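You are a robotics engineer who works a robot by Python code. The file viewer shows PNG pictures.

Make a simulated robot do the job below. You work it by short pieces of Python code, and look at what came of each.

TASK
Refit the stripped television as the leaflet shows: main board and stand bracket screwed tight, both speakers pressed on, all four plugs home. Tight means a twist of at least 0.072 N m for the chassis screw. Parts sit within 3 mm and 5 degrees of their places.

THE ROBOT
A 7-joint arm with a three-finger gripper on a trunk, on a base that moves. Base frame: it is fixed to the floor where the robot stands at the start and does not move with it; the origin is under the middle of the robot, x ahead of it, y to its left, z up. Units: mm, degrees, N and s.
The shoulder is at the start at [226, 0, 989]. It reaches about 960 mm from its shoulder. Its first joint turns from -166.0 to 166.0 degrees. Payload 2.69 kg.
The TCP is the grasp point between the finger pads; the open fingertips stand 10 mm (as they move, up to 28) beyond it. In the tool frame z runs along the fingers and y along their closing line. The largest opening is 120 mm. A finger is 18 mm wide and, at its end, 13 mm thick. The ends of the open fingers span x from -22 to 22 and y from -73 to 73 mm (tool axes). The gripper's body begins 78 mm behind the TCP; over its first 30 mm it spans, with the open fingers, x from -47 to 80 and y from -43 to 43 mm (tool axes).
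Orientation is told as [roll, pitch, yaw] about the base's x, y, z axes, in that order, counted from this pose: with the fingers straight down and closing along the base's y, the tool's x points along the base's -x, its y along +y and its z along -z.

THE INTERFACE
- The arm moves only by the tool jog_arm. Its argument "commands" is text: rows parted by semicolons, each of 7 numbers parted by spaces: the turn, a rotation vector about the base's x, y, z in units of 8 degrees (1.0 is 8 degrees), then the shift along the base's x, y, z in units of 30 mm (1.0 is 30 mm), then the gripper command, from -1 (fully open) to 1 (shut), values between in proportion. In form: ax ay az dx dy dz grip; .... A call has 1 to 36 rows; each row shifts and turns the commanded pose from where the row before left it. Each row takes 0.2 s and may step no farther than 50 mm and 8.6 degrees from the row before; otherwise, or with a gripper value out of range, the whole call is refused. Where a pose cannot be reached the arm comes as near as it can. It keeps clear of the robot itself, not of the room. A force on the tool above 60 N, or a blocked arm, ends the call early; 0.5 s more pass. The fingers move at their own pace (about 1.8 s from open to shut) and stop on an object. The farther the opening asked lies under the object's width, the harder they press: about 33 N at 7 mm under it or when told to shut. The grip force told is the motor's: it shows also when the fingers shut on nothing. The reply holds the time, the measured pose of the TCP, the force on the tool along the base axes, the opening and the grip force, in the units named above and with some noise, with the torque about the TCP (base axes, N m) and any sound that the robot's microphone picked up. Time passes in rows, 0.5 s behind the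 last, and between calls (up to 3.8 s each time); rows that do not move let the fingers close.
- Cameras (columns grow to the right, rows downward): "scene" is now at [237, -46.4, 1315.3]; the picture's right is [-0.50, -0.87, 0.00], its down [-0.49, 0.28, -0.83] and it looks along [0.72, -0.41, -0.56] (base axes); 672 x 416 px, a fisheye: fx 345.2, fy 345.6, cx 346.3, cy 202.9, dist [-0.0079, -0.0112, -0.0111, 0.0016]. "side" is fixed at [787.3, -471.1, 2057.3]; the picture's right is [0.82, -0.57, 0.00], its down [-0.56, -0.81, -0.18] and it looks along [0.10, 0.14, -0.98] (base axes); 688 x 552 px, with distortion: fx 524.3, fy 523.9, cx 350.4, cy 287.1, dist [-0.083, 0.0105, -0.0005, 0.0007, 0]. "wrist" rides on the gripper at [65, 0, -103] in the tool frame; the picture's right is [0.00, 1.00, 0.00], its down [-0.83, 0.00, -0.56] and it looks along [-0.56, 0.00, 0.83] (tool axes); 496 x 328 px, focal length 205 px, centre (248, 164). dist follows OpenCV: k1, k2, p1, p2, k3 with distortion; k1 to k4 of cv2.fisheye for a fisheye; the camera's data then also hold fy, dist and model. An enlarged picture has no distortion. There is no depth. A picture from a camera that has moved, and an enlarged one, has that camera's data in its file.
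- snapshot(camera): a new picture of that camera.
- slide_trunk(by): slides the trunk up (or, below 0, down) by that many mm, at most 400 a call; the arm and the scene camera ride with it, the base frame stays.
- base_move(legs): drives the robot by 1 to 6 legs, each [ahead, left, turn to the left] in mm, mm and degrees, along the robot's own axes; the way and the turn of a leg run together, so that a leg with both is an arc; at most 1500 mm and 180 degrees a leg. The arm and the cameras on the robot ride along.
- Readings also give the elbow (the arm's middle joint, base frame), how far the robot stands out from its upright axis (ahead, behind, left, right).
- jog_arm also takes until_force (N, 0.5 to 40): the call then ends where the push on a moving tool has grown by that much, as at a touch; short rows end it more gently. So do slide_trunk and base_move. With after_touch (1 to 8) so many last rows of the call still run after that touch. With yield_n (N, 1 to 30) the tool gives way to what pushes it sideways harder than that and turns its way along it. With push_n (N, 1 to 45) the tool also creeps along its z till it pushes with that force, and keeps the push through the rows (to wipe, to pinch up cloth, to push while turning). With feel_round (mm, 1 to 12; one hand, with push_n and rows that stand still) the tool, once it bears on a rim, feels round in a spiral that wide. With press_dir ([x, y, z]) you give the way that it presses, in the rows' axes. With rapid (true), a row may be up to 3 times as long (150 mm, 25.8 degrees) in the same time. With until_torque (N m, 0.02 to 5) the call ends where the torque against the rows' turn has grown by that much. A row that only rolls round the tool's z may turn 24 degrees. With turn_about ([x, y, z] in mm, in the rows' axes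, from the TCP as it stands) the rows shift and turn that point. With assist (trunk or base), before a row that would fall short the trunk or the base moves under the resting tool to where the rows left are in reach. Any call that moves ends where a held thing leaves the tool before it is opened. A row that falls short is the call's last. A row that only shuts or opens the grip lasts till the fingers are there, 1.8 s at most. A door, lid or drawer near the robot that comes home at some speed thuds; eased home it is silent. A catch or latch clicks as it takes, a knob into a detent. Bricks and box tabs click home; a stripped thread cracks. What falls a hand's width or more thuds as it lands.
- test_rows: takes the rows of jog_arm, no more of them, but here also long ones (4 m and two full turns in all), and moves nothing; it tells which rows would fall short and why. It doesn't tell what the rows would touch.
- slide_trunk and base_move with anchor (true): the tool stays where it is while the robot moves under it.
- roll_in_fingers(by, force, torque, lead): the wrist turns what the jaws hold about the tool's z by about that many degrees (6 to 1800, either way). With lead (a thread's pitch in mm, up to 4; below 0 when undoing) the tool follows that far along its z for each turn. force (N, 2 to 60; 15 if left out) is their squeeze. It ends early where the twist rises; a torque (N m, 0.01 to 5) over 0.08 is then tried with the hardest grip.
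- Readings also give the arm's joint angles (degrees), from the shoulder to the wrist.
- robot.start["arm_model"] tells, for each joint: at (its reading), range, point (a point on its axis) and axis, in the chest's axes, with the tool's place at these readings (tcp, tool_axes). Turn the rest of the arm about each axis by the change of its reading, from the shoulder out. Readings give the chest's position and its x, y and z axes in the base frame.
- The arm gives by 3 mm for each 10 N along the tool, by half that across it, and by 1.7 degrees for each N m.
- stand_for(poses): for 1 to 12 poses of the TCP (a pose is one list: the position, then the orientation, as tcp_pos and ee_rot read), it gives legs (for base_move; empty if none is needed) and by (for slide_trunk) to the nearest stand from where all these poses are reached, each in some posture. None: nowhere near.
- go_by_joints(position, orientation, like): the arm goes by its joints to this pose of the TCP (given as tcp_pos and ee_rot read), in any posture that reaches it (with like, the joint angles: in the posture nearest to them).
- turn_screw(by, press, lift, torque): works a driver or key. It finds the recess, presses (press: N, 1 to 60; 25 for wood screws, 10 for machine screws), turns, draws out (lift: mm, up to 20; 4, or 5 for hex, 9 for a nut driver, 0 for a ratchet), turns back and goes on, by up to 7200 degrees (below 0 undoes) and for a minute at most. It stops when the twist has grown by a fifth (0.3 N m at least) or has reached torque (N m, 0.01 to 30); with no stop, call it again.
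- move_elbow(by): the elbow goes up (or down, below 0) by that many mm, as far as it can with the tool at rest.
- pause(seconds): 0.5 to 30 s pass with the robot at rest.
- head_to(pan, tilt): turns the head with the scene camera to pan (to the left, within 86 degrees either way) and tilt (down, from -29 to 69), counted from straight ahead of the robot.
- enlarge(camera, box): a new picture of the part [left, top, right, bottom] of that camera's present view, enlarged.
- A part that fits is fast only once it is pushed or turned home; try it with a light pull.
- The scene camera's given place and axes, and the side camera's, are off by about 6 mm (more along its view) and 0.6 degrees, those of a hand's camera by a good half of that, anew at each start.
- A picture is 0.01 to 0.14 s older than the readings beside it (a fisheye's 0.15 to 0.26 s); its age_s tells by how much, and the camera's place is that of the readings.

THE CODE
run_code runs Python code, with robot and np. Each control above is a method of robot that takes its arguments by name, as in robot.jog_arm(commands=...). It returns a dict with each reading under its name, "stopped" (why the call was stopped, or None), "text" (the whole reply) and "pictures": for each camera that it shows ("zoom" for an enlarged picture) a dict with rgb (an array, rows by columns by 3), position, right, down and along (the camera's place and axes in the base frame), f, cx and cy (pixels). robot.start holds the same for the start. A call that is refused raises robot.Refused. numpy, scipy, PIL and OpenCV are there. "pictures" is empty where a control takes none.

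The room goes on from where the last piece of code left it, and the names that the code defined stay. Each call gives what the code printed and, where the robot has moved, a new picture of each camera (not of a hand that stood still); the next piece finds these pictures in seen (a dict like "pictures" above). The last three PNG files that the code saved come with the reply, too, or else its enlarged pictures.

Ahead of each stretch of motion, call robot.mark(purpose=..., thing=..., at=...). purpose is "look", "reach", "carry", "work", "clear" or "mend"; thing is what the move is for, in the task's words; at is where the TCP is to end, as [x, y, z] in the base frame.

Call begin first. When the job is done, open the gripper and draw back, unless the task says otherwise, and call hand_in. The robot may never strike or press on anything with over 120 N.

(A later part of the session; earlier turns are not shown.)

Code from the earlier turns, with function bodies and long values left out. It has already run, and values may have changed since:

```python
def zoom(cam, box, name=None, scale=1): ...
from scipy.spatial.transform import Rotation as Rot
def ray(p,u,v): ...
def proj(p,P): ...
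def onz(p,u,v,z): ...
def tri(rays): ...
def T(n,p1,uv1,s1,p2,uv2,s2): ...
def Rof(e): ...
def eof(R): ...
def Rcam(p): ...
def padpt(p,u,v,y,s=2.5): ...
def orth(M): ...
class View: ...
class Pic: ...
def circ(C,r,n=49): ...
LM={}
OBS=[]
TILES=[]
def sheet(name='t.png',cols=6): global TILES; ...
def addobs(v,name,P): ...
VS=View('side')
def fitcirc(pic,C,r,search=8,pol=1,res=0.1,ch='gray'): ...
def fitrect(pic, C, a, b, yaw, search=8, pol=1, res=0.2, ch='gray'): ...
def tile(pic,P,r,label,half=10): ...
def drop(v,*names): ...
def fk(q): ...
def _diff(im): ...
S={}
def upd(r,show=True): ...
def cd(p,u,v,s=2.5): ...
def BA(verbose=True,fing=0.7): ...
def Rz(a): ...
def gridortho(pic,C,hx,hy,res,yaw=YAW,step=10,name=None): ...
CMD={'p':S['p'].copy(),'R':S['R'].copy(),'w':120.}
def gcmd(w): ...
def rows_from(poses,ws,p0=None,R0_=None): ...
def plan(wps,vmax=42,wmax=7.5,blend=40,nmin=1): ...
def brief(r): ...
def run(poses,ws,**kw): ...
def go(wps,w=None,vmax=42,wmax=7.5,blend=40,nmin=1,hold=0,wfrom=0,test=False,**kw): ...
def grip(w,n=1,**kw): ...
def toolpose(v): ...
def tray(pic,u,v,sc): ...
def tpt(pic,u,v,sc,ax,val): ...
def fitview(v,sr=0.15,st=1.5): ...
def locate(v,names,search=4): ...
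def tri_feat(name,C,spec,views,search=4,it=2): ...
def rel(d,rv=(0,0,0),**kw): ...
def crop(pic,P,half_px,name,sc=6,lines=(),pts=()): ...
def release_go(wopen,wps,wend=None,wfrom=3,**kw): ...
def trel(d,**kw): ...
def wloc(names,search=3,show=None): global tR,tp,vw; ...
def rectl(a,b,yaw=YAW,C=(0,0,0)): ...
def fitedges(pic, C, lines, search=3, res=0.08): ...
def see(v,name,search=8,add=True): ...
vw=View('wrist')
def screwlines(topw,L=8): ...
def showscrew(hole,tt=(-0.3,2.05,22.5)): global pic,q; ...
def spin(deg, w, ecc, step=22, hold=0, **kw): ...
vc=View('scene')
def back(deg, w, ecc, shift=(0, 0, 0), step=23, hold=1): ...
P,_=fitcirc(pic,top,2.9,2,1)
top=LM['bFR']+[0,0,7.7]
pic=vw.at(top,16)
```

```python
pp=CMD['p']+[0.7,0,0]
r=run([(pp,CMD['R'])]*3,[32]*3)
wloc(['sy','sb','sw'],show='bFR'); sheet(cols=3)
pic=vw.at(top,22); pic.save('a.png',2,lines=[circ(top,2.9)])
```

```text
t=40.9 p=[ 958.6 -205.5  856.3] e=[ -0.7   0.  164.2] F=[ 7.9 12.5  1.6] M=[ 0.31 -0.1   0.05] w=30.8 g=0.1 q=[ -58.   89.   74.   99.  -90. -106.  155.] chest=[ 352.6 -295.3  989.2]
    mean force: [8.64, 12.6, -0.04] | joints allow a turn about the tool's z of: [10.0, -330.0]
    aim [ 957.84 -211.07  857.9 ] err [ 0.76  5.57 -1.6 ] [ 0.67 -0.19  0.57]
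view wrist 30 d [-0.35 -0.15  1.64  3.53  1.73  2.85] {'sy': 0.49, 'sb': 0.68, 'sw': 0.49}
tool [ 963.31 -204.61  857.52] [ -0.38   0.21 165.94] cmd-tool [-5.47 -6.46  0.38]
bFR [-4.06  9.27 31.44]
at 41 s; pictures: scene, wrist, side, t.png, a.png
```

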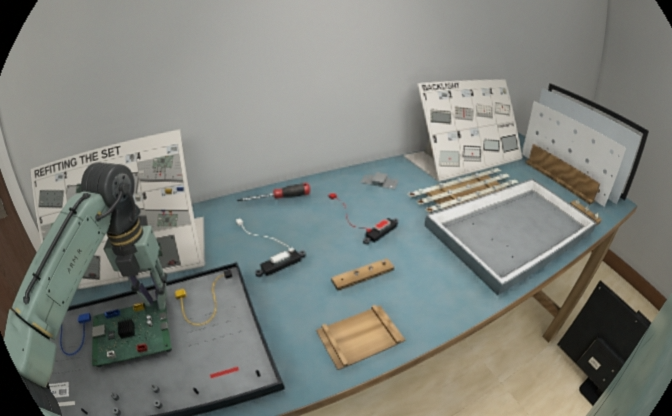

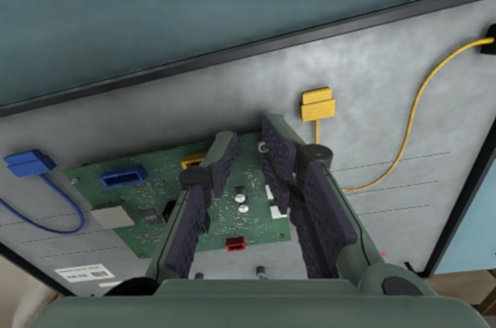

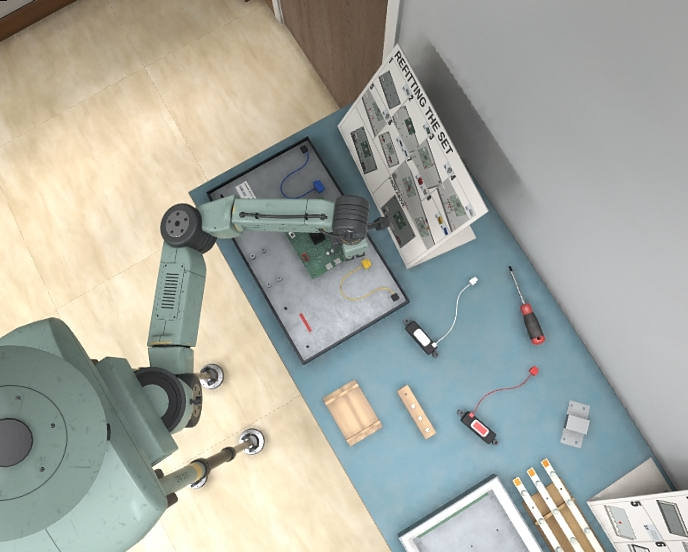

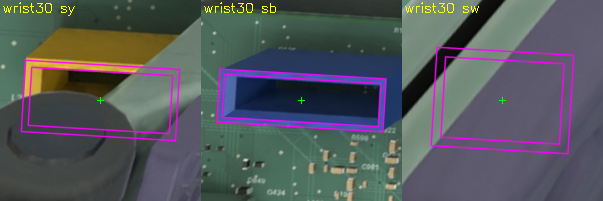

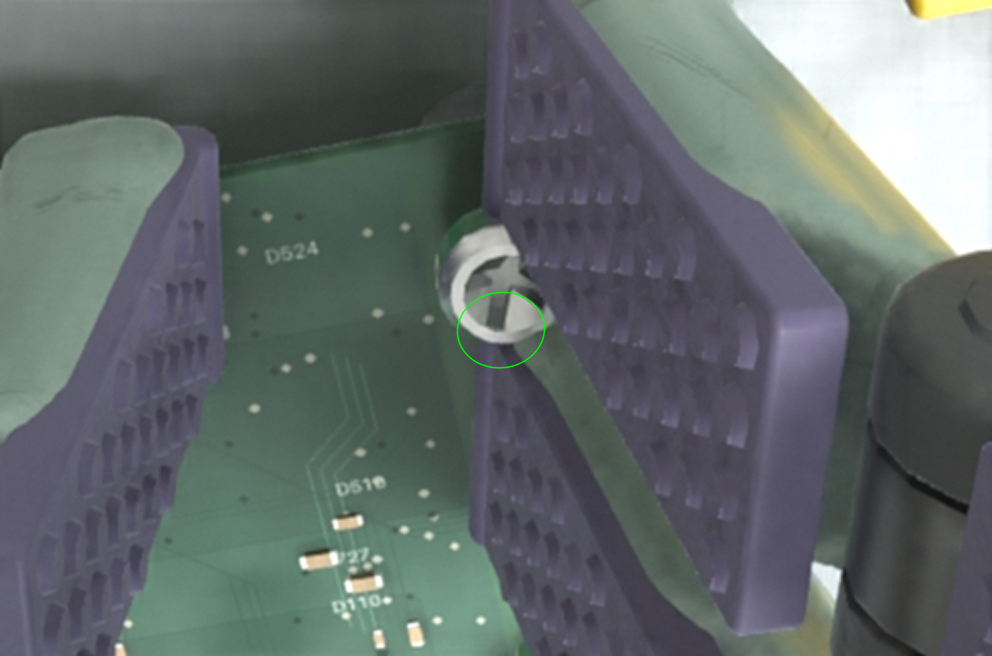

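```python
OBS[:]=[o for o in OBS if o[0].id not in (28,29,30)]
def chk(names=('kL','kR','rs','sw','sr','u2'),s=4):
    for k in names: print(k,(see(VS,k,s,False)-LM[k])[:2],end='; ')
    print(); sheet()
chk()
print(tpt(pic,503,290,2,2,22.8), tpt(pic,484,200,2,2,27.3), tpt(pic,477,350,2,2,27.3))
```

```text
kL [ 0.02 -0.07]; kR [ 0.02 -0.08]; rs [-0.01 -0.13]; sw [-0.97 -0.06]; sr [-0.88 -0.01]; u2 [-0.76 -0.08]; 
[-0.47  9.06 22.8 ] [ 3.81  7.93 27.3 ] [-7.69  7.84 27.3 ]
at 41 s; pictures: t.png
```

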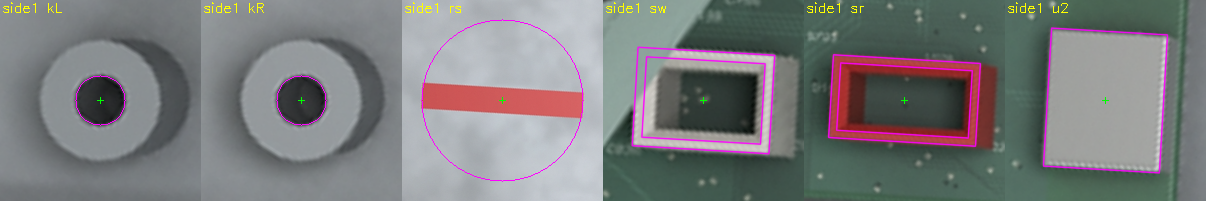

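```python
pp=CMD['p']+[0.5,0,0.6]
r=run([(pp,CMD['R'])]*5,[41]*5)
vw=View('wrist'); pic=vw.at(top,25); pic.save('a.png',2)
chk()
```

```text
t=43.4 p=[ 960.6 -201.8  854.7] e=[ -1.   -0.3 164.2] F=[ 7.1 14.1 -1.5] M=[ 0.35 -0.07  0.03] w=40.1 g=0.1 q=[ -58.   90.   75.   98.  -92. -105.  155.] chest=[ 352.8 -294.4  988.7]
    mean force: [7.37, 14.11, -1.75] | joints allow a turn about the tool's z of: [10.0, -330.0]
    aim [ 958.34 -211.07  858.5 ] err [ 2.26  9.27 -3.8 ] [1.04 0.01 0.57]
kL [-0.3  -0.48]; kR [-0.43 -0.48]; rs [-0.65 -0.56]; sw [-1.23 -0.58]; sr [-1.29 -0.52]; u2 [-1.28 -0.68];
at 44 s; pictures: scene, wrist, side, a.png, t.png
```

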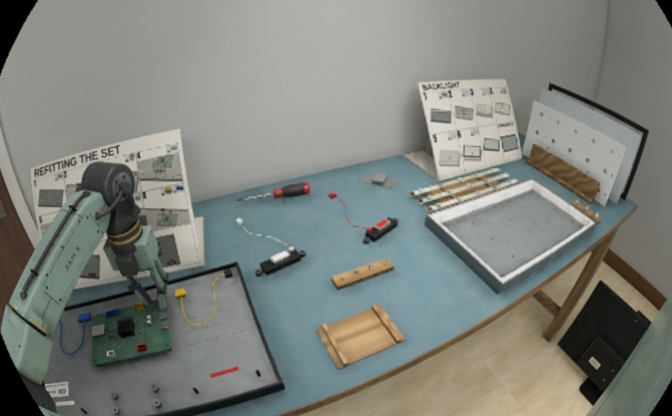

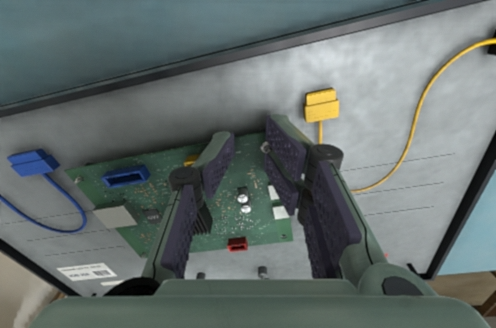

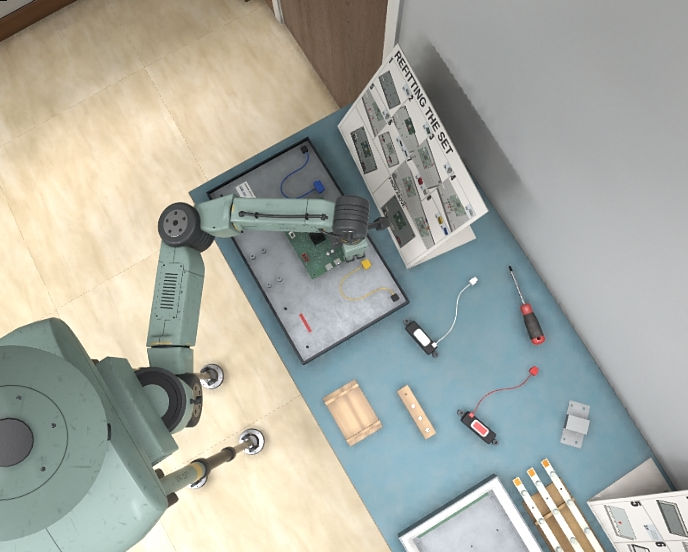

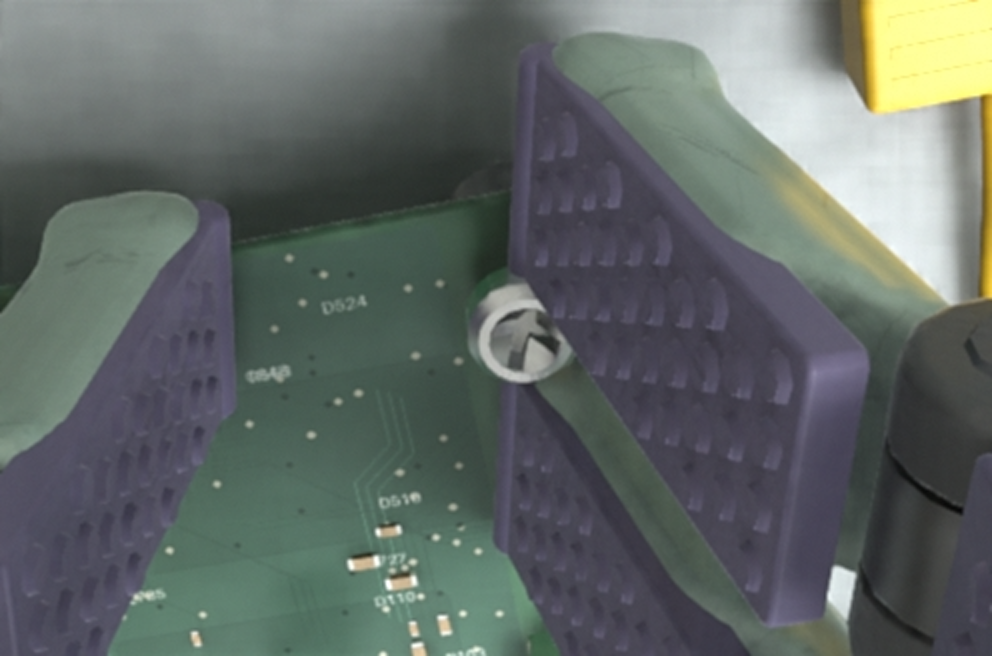

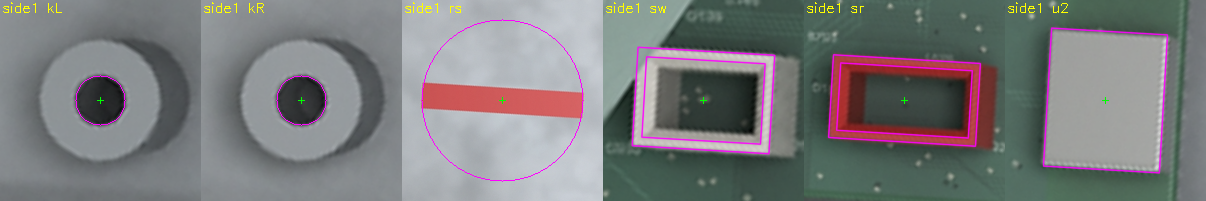

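```python
print(tpt(pic,523,340,2,2,22.8), tpt(pic,510,260,2,2,27.3), tpt(pic,503,390,2,2,27.3))
pp=CMD['p']+CMD['R']@np.array([-2.0,1.0,-1.0])
r=run([(pp,CMD['R'])]*6,[41]*6)
vw=View('wrist'); pic=vw.at(top,25); pic.save('a.png',2)
chk()
```

```text
[-1.22 11.43 22.8 ] [ 3.47 10.53 27.3 ] [-8.47 10.48 27.3 ]
t=44.8 p=[ 957.1 -204.5  855.8] e=[ -1.   -0.2 164.1] F=[ 7.7  8.8 -4.2] M=[ 0.35 -0.09  0.04] w=40.8 g=0.0 q=[ -59.   92.   76.   99.  -93. -103.  155.] chest=[ 353.6 -295.6  985.5]
    mean force: [7.5, 9.42, -4.0] | joints allow a turn about the tool's z of: [10.0, -330.0]
    aim [ 956.14 -211.47  859.5 ] err [ 0.96  6.97 -3.7 ] [ 1.02 -0.09  0.47]
kL [-1.7  -1.06]; kR [-2.4  -1.02]; rs [-3.48 -1.25]; sw [-2.73 -1.9 ]; sr [-3.23 -1.83]; u2 [-3.58 -2.22];
at 45 s; pictures: scene, wrist, side, a.png, t.png
```

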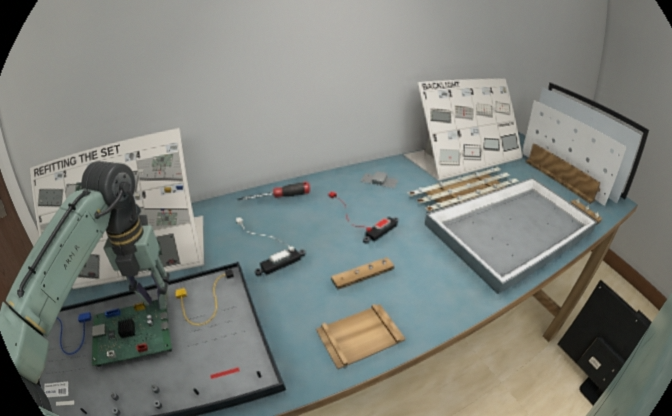

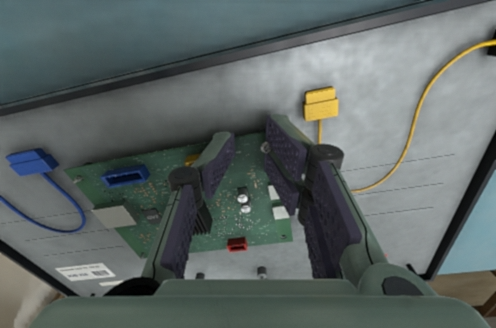

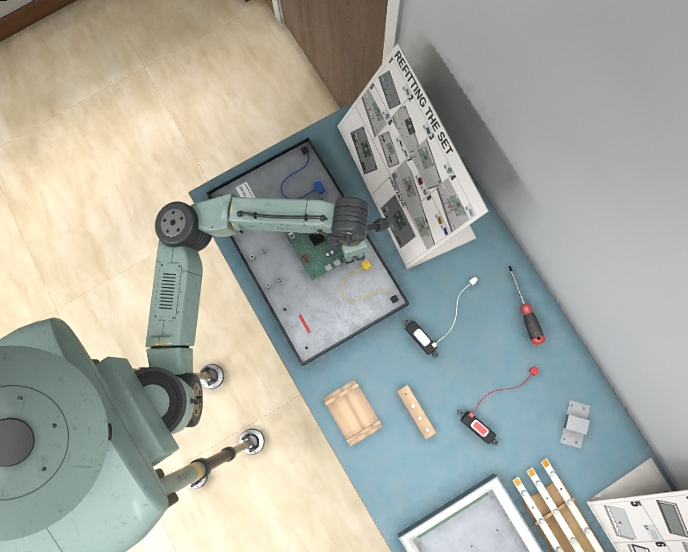

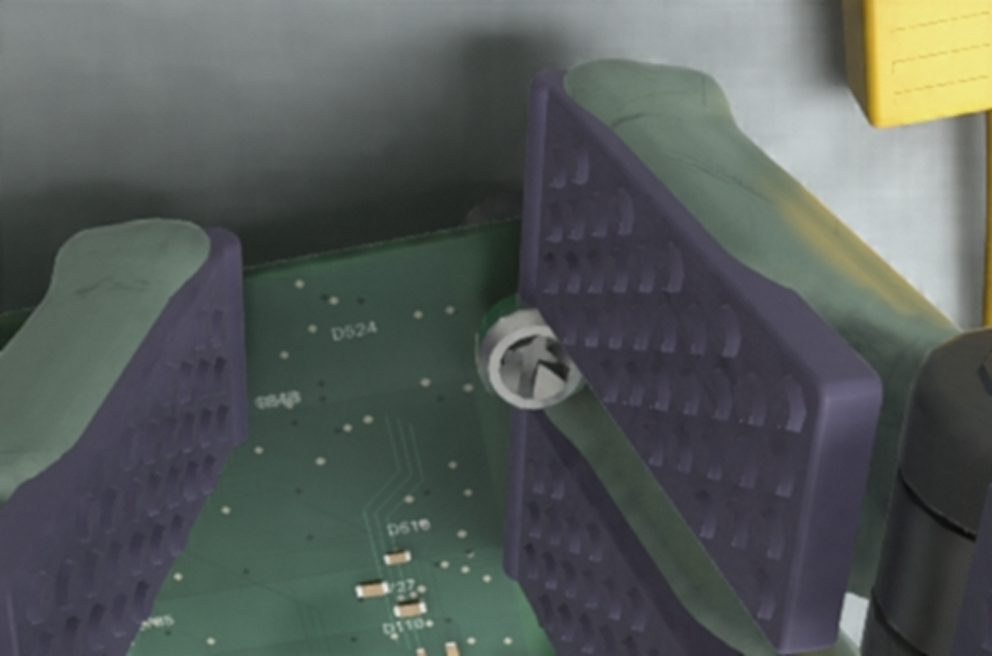

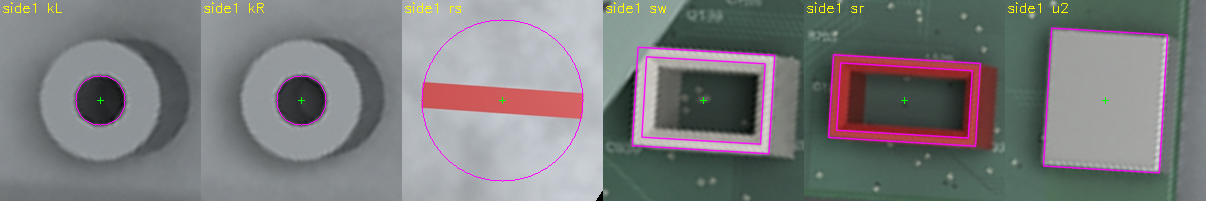

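```python
print(tpt(pic,533,367,2,2,22.8), tpt(pic,520,290,2,2,27.3), tpt(pic,512,420,2,2,27.3))
r=upd(robot.pause(seconds=8),False); brief(r)
vw=View('wrist'); pic=vw.at(top,25); pic.save('a.png',2)
chk(s=6)
```

```text
[-1.28 11.53 22.8 ] [ 3.16 10.64 27.3 ] [-8.82 10.51 27.3 ]
t=52.8 p=[ 957.  -204.7  855.9] e=[ -0.8   0.  163.9] F=[ 7.8  8.8 -4.6] M=[ 0.26 -0.07  0.03] w=40.3 g=0.0 q=[ -59.   92.   76.   99.  -93. -103.  155.] chest=[ 353.5 -295.6  985.5]
    mean force: [7.18, 8.89, -3.88]
kL [-1.78 -1.15]; kR [-2.5  -1.11]; rs [-3.6  -1.36]; sw [-2.8  -2.02]; sr [-3.33 -1.96]; u2 [-3.68 -2.35];
at 53 s; pictures: scene, wrist, side, a.png, t.png
```

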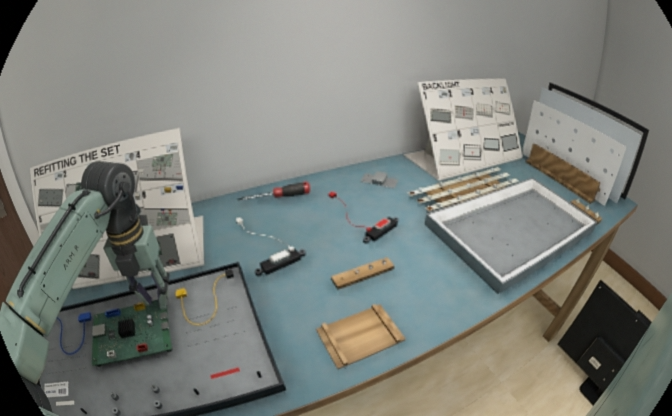

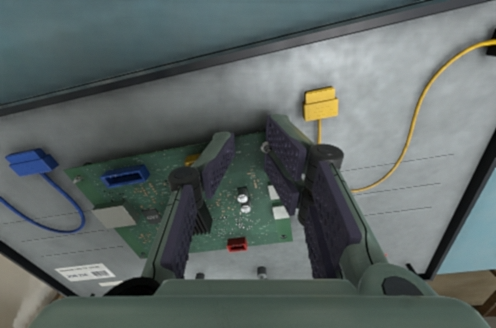

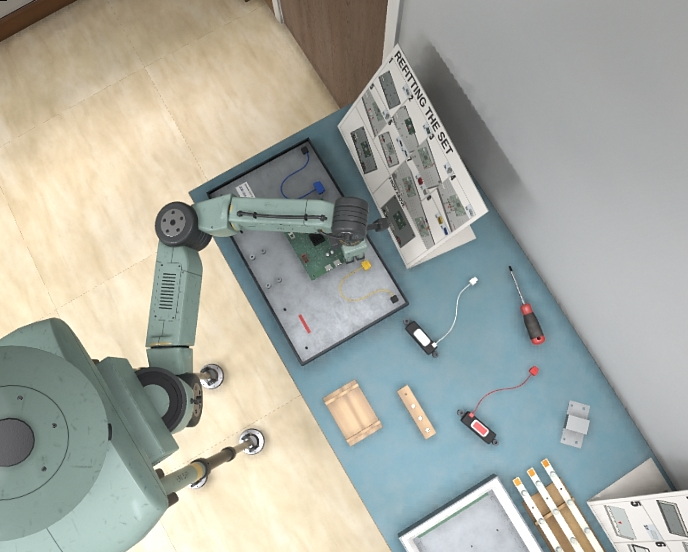

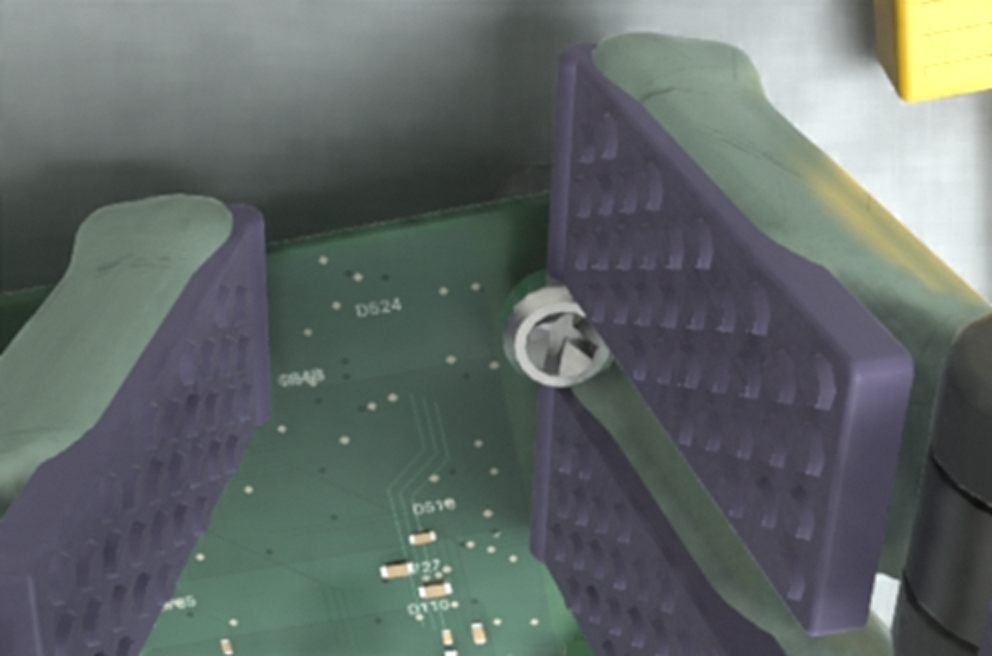

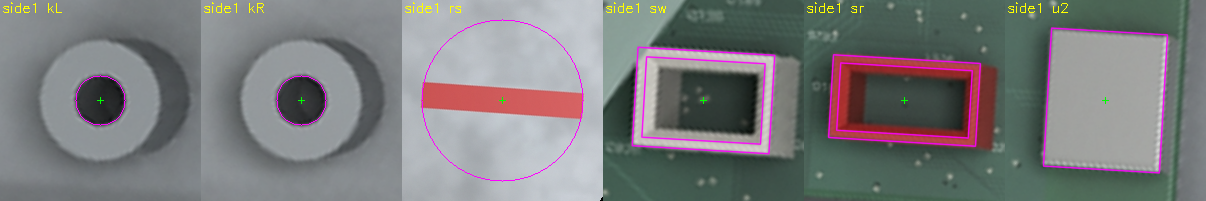

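```python
vc=View('scene'); crop(vc.at(LM['bFR']+[0,15,15],30),LM['bFR']+[0,15,15],200,'a.png',2.5)
VS.at(LM['bFR']+[0,15,15],45).save('b.png',1.5)
vw.at(LM['sy'],25).save('c.png',2)
```

```text
at 53 s; pictures: a.png, b.png, c.png
```

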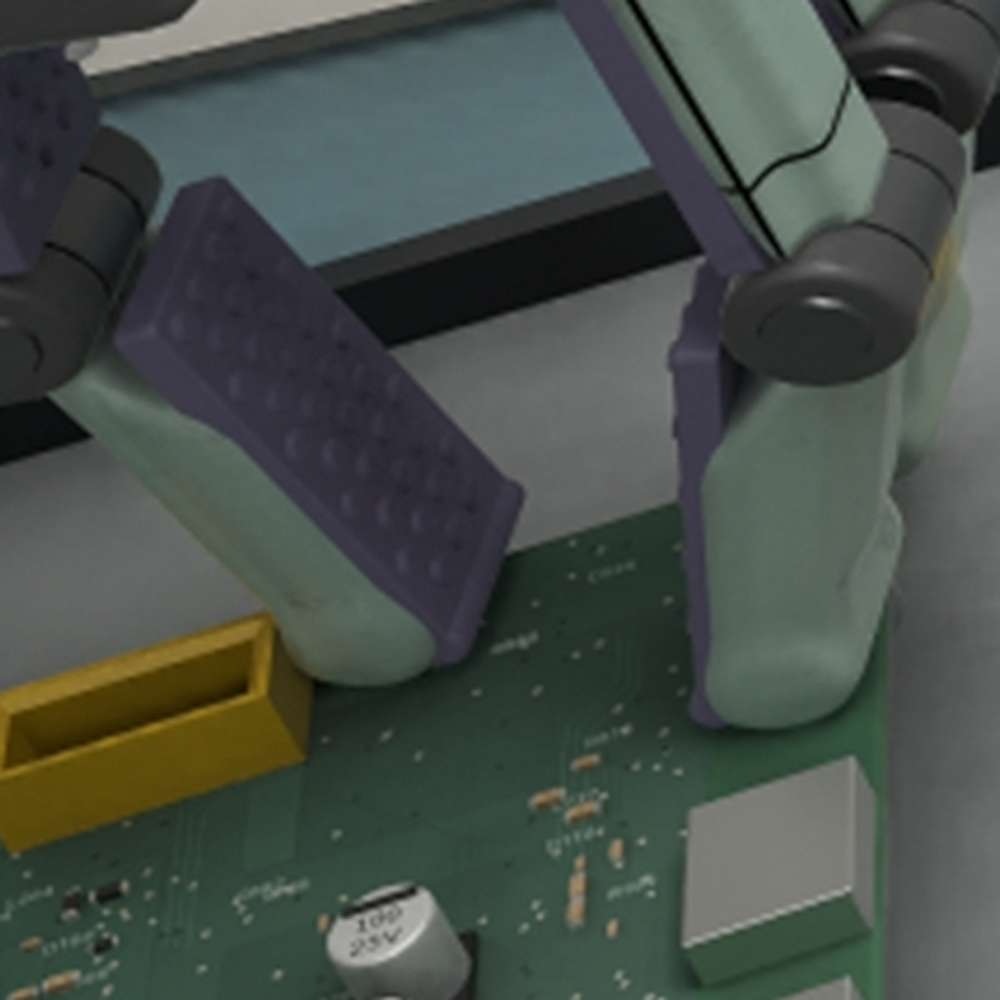

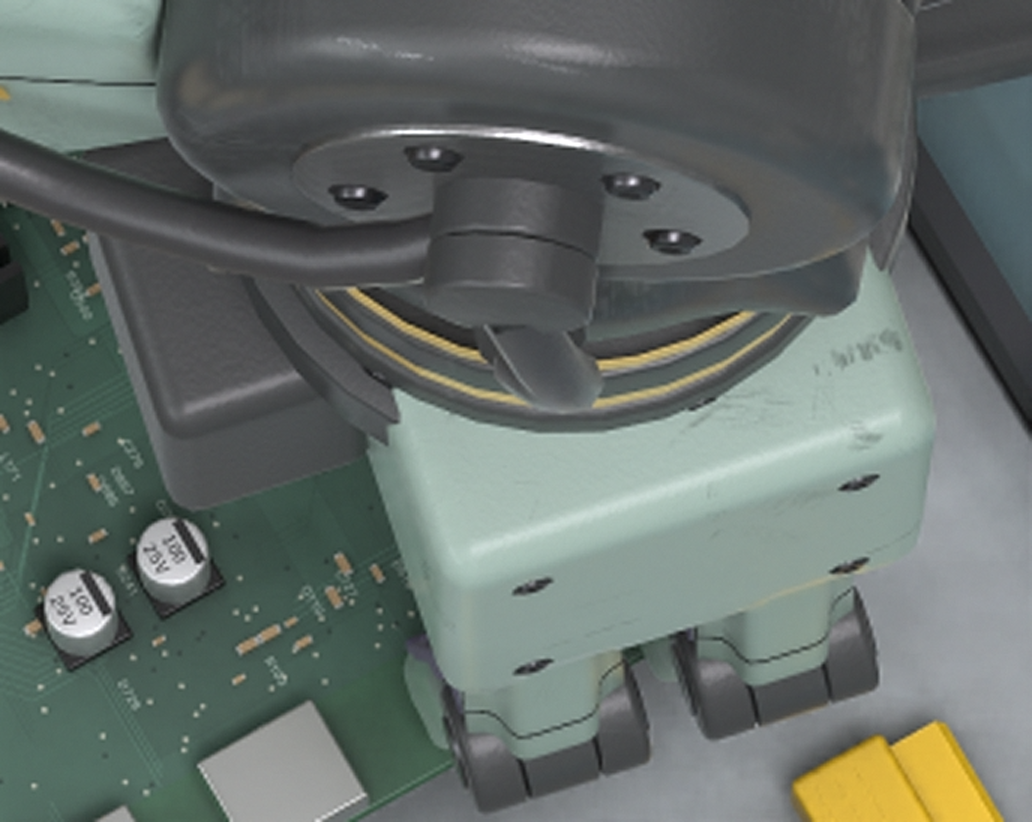

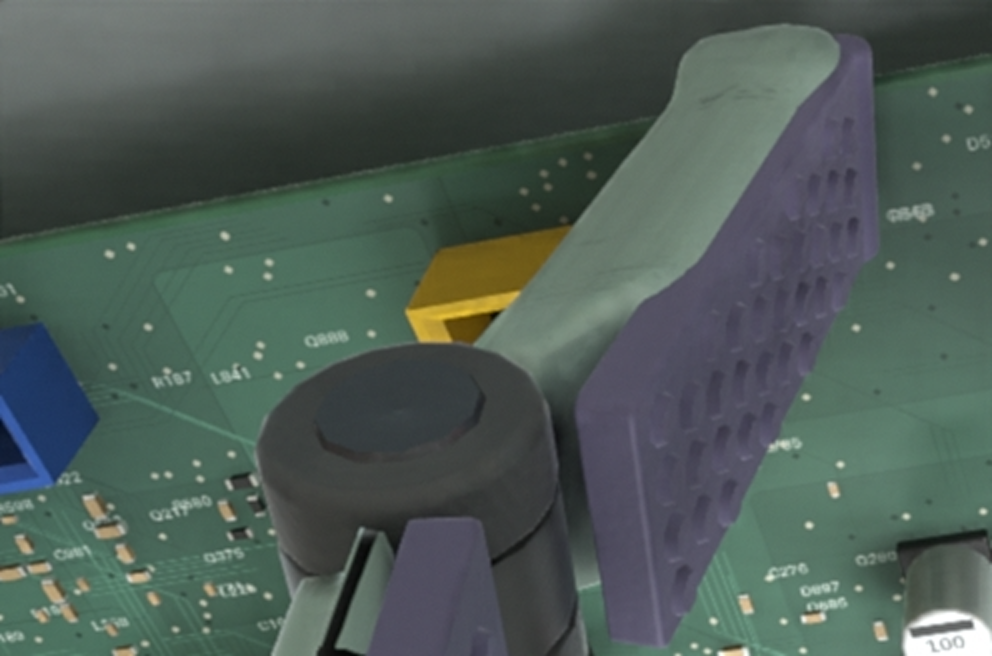

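```python
ty=CMD['R'][:,1]; p0=CMD['p']+[0.8,0,-1.5]
poses=[(p0,CMD['R'])]*3+[(p0+ty*2.0*i,CMD['R']) for i in range(1,6)]
r=run(poses,[41]*len(poses),push_n=20)
vw=View('wrist'); pic=vw.at(top,28); pic.save('a.png',2)
chk(s=8)
```

```text
t=54.8 p=[ 957.  -207.2  854.6] e=[ -1.9   0.2 164. ] F=[12.3 25.  17.8] M=[ 0.99 -0.16 -0.25] w=41.5 g=0.1 q=[ -58.   92.   77.  100.  -92. -104.  154.] chest=[ 351.4 -293.9  986. ]
    joints allow a turn about the tool's z of: [10.0, -330.0]
    aim [ 954.12 -221.07  858.  ] err [ 2.88 13.87 -3.4 ] [ 1.77 -0.72  0.37]
kL [-1.8  -1.18]; kR [-2.52 -1.14]; rs [-3.63 -1.37]; sw [-2.85 -2.22]; sr [-3.38 -2.11]; u2 [-3.74 -2.52];
at 55 s; pictures: scene, wrist, side, a.png, t.png
```

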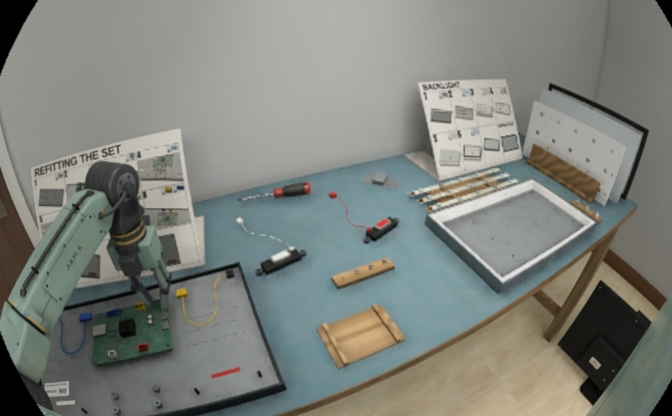

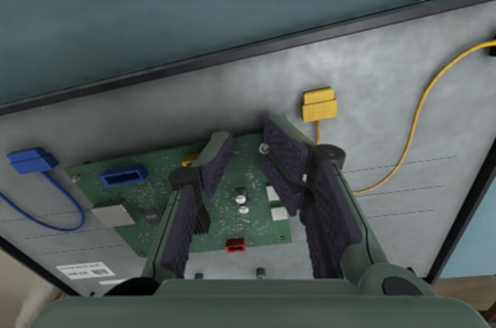

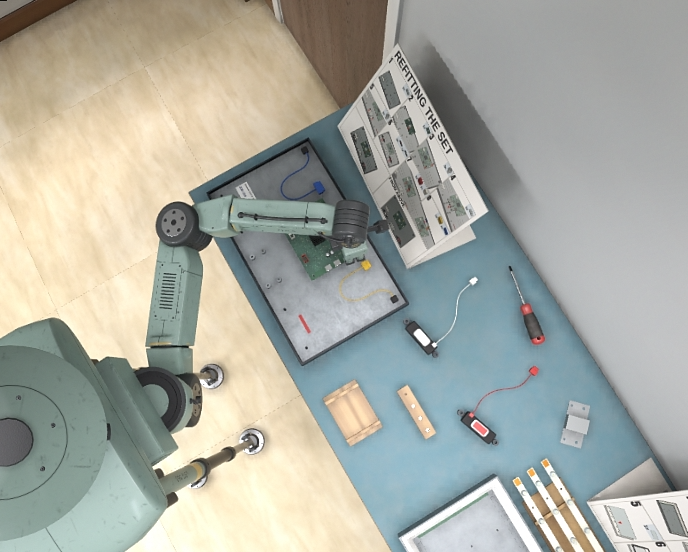

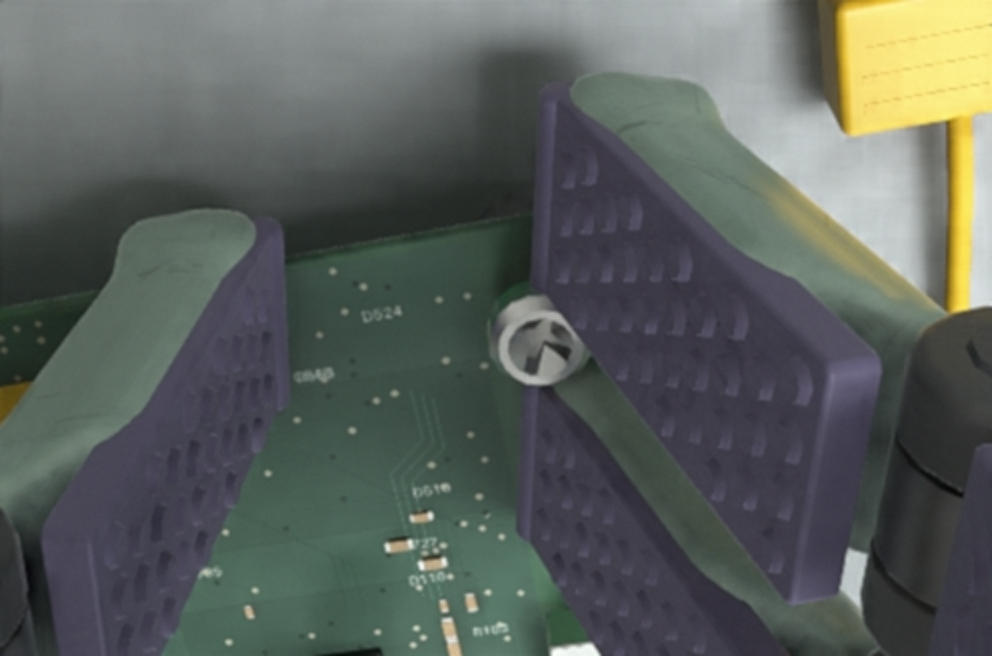

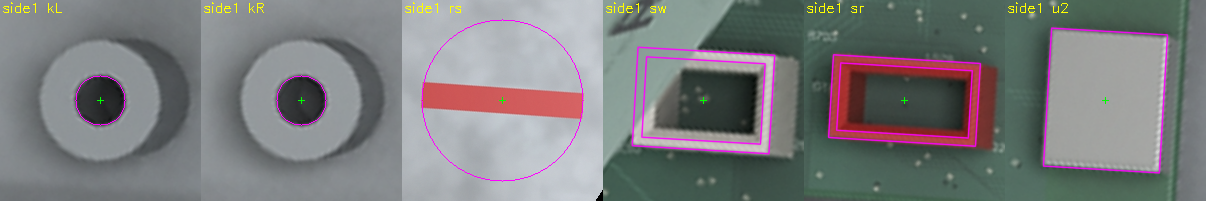

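```python
ax=S['R'][:,0]; ta=S['R']@np.array([0,-20,27.5]); rv=-ax*1.25/8; g=gcmd(41)
r=upd(robot.jog_arm(commands='; '.join([f'{rv[0]:.5f} {rv[1]:.5f} {rv[2]:.5f} 0 0 0 {g:.4f}']*4),turn_about=[float(x) for x in ta]),False); brief(r)
vw=View('wrist'); pic=vw.at(top,28); pic.save('a.png',2)
chk(s=8)
```

```text
t=55.9 p=[ 955.8 -205.4  854.3] e=[  2.1   0.4 164.1] F=[ 8.6 23.9 13.4] M=[ 1.19 -0.25 -0.08] w=42.0 g=0.0 q=[ -60.   93.   78.   98.  -97. -100.  156.] chest=[ 352.8 -293.2  987.8]
    joints allow a turn about the tool's z of: [10.0, -340.0]
kL [-1.82 -1.21]; kR [-2.54 -1.17]; rs [-3.67 -1.39]; sw [-2.99 -2.96]; sr [-3.67 -2.89]; u2 [-4.13 -3.37];
at 56 s; pictures: scene, wrist, side, a.png, t.png
```

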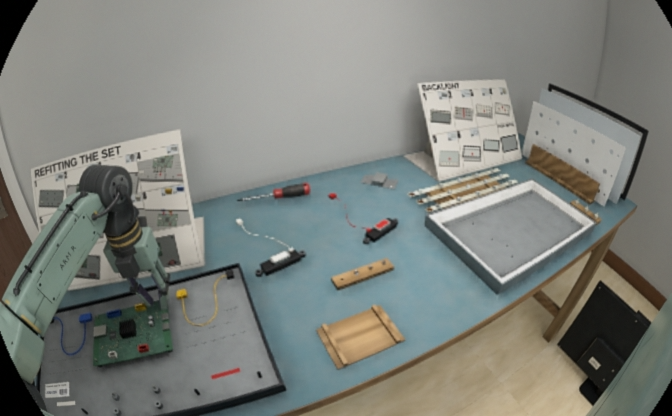

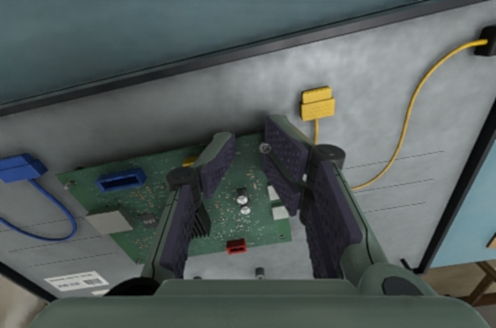

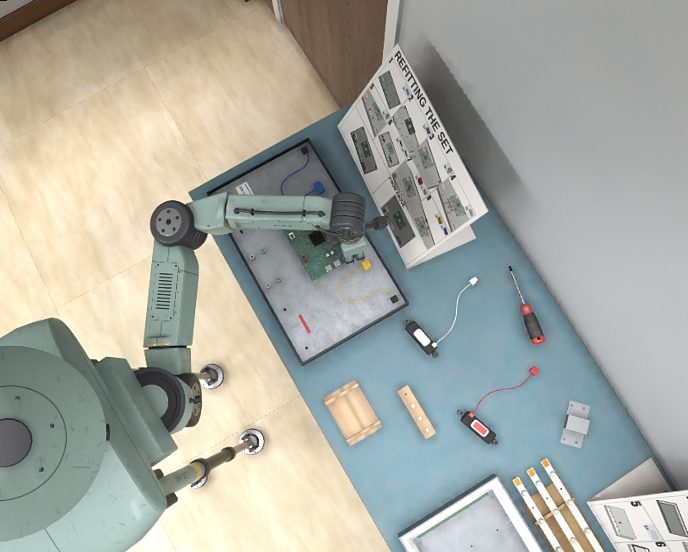

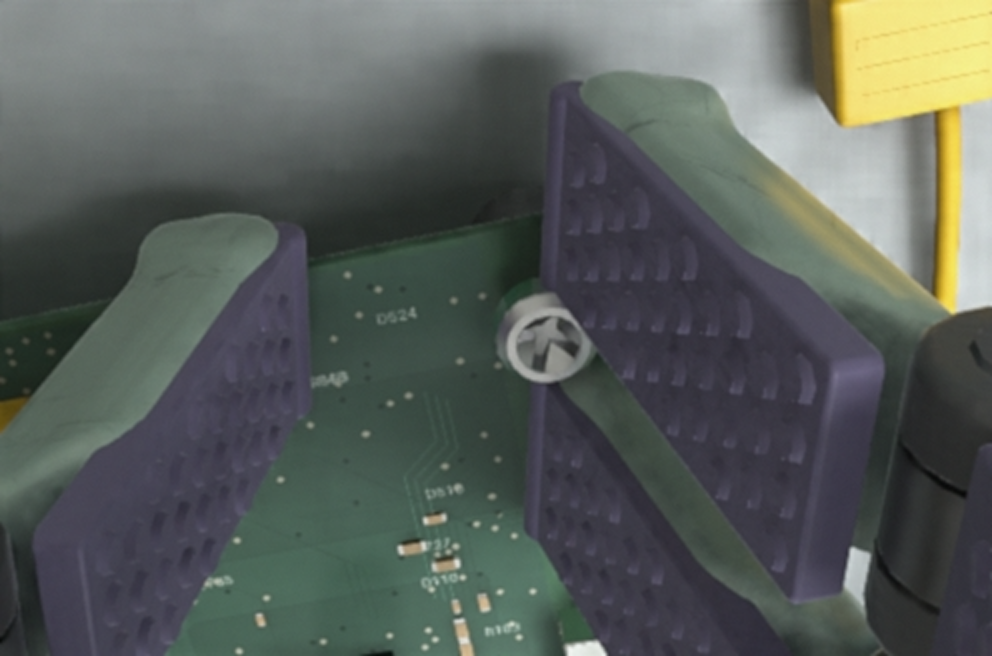

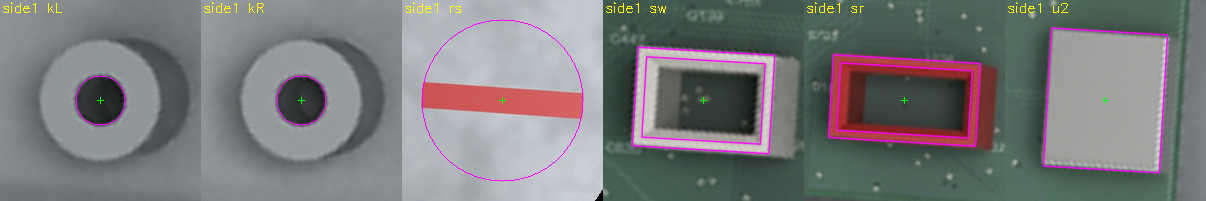

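```python
g=gcmd(56)
r=upd(robot.jog_arm(commands='; '.join([f'0 0 0 0 0 0 {g:.4f}']*2),push_n=16),False); brief(r)
vw=View('wrist'); pic=vw.at(top,32); pic.save('a.png',2)
chk(s=8)
```

```text
t=61.2 p=[ 953.9 -215.1  844.7] e=[  5.   -0.1 163.9] F=[ 0.2  5.3 14.7] M=[-0.11  0.23  0.08] w=59.6 g=2.3 q=[ -60.   91.   78.   98.  -98. -100.  156.] chest=[ 351.6 -295.   989.3]
    mean force: [0.36, 4.51, 15.56] | joints allow a turn about the tool's z of: [10.0, -340.0]
kL [-2.49 -4.02]; kR [-3.71 -3.94]; rs [-5.63 -4.32]; sw [-3.7  -6.27]; sr [-4.84 -6.17]; u2 [-5.65 -6.89];
at 61 s; pictures: scene, wrist, side, a.png, t.png
```

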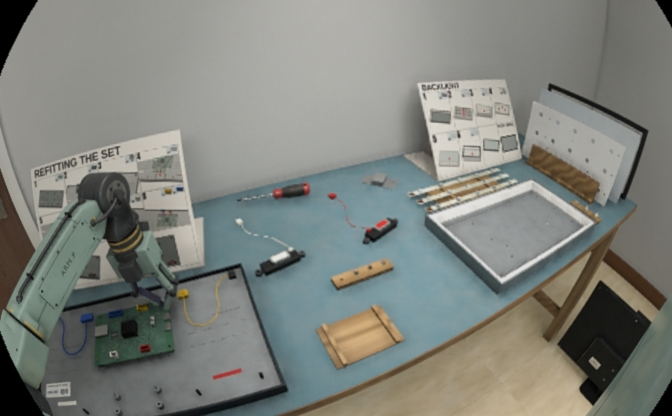

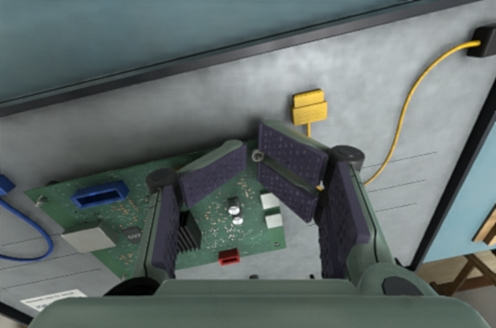

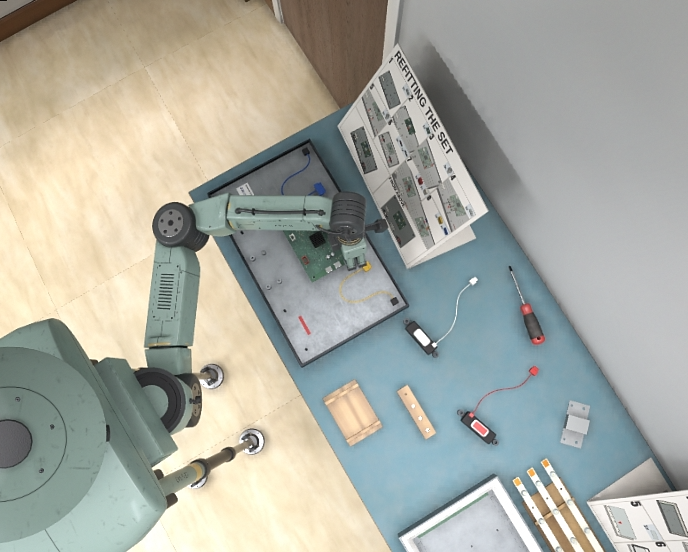

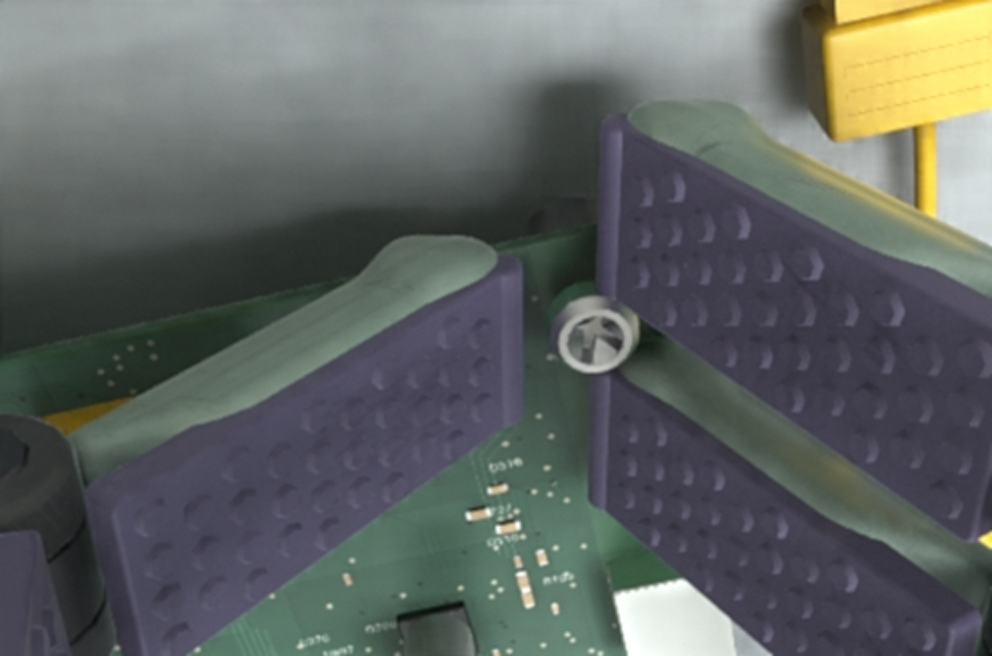

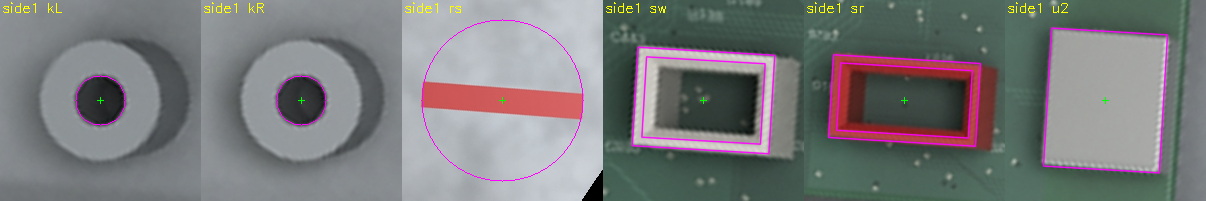

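```python
rows=[f'0 0 0 0 0 {d/30:.4f} {gcmd(w):.4f}' for d,w in [(4,56),(4,50),(4,44),(4,38),(0,38)]]
r=upd(robot.jog_arm(commands='; '.join(rows)),False); brief(r)
vw=View('wrist'); pic=vw.at(top,32); pic.save('a.png',2)
chk(s=12)
```

```text
t=62.4 p=[ 953.1 -217.1  853.5] e=[  4.5   0.3 163.8] F=[0.7 2.2 3. ] M=[ 0.08 -0.06  0.01] w=37.3 g=0.0 q=[ -60.   92.   77.   98.  -98. -100.  156.] chest=[ 352.9 -295.2  989.2]
    joints allow a turn about the tool's z of: [10.0, -340.0]
kL [-2.49 -4.04]; kR [-3.71 -3.95]; rs [-5.63 -4.33]; sw [-3.76 -6.15]; sr [-4.87 -6.06]; u2 [-5.64 -6.76];
at 62 s; pictures: scene, wrist, side, a.png, t.png
```

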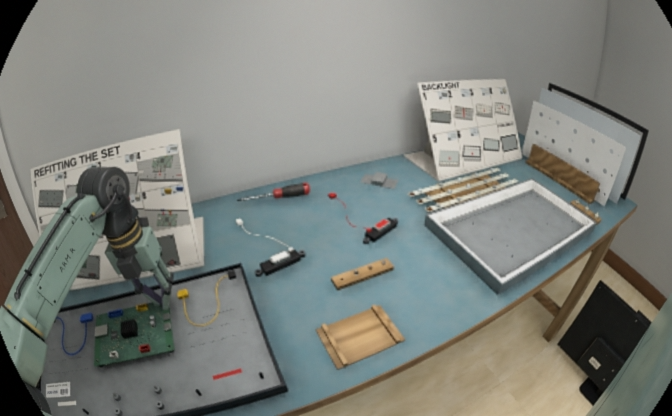

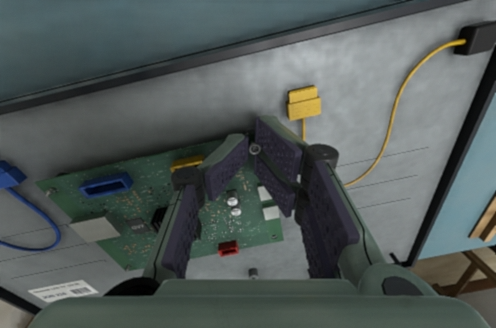

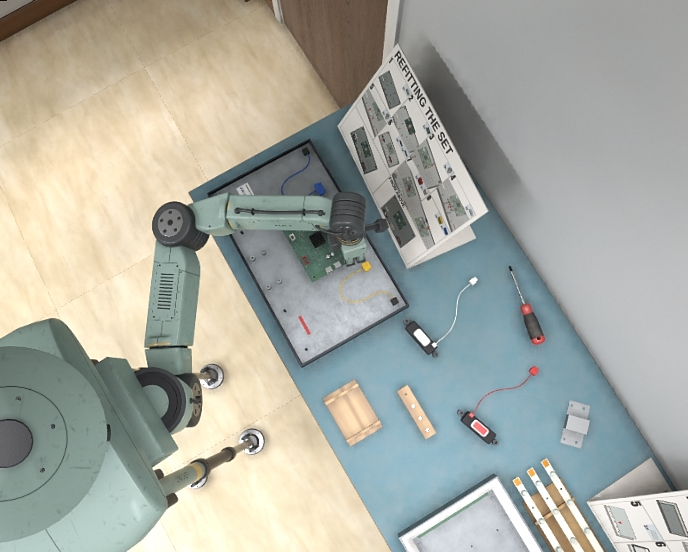

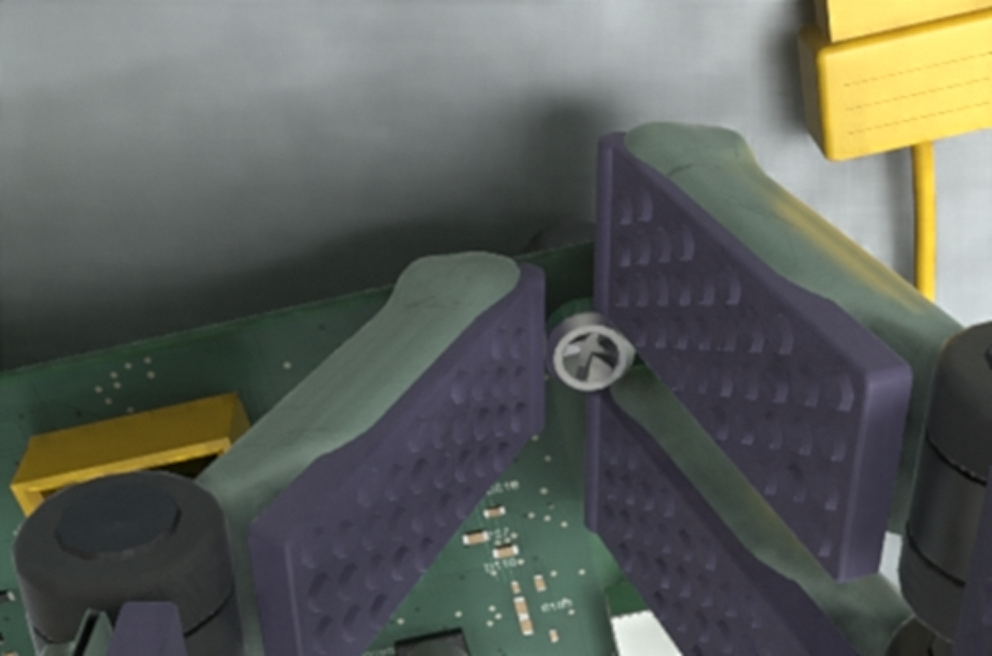

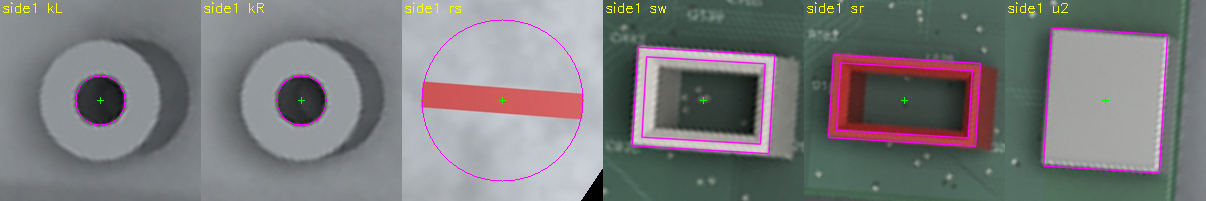

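```python
rows=[f'0 0 0 0 0 {d/30:.4f} {gcmd(w):.4f}' for d,w in [(2,38),(2,38),(2,38),(0,38)]]
r=upd(robot.jog_arm(commands='; '.join(rows)),False); brief(r)
vw=View('wrist'); pic=vw.at(top,32); pic.save('a.png',2)
chk(s=12)
```

```text
t=63.4 p=[ 954.4 -214.5  855. ] e=[  4.    0.  163.8] F=[0.  2.6 0.6] M=[ 0.12 -0.06 -0.03] w=36.9 g=0.1 q=[ -60.   92.   77.   98.  -98. -101.  156.] chest=[ 353.  -295.2  989.2]
    joints allow a turn about the tool's z of: [10.0, -340.0] | stopped in row 2: the held thing left the tool; the commanded pose is now the measured one
kL [-2.49 -4.04]; kR [-3.71 -3.95]; rs [-5.63 -4.34]; sw [-3.67 -5.52]; sr [-4.67 -5.44]; u2 [-5.37 -6.08];
at 63 s; pictures: scene, wrist, side, a.png, t.png
```

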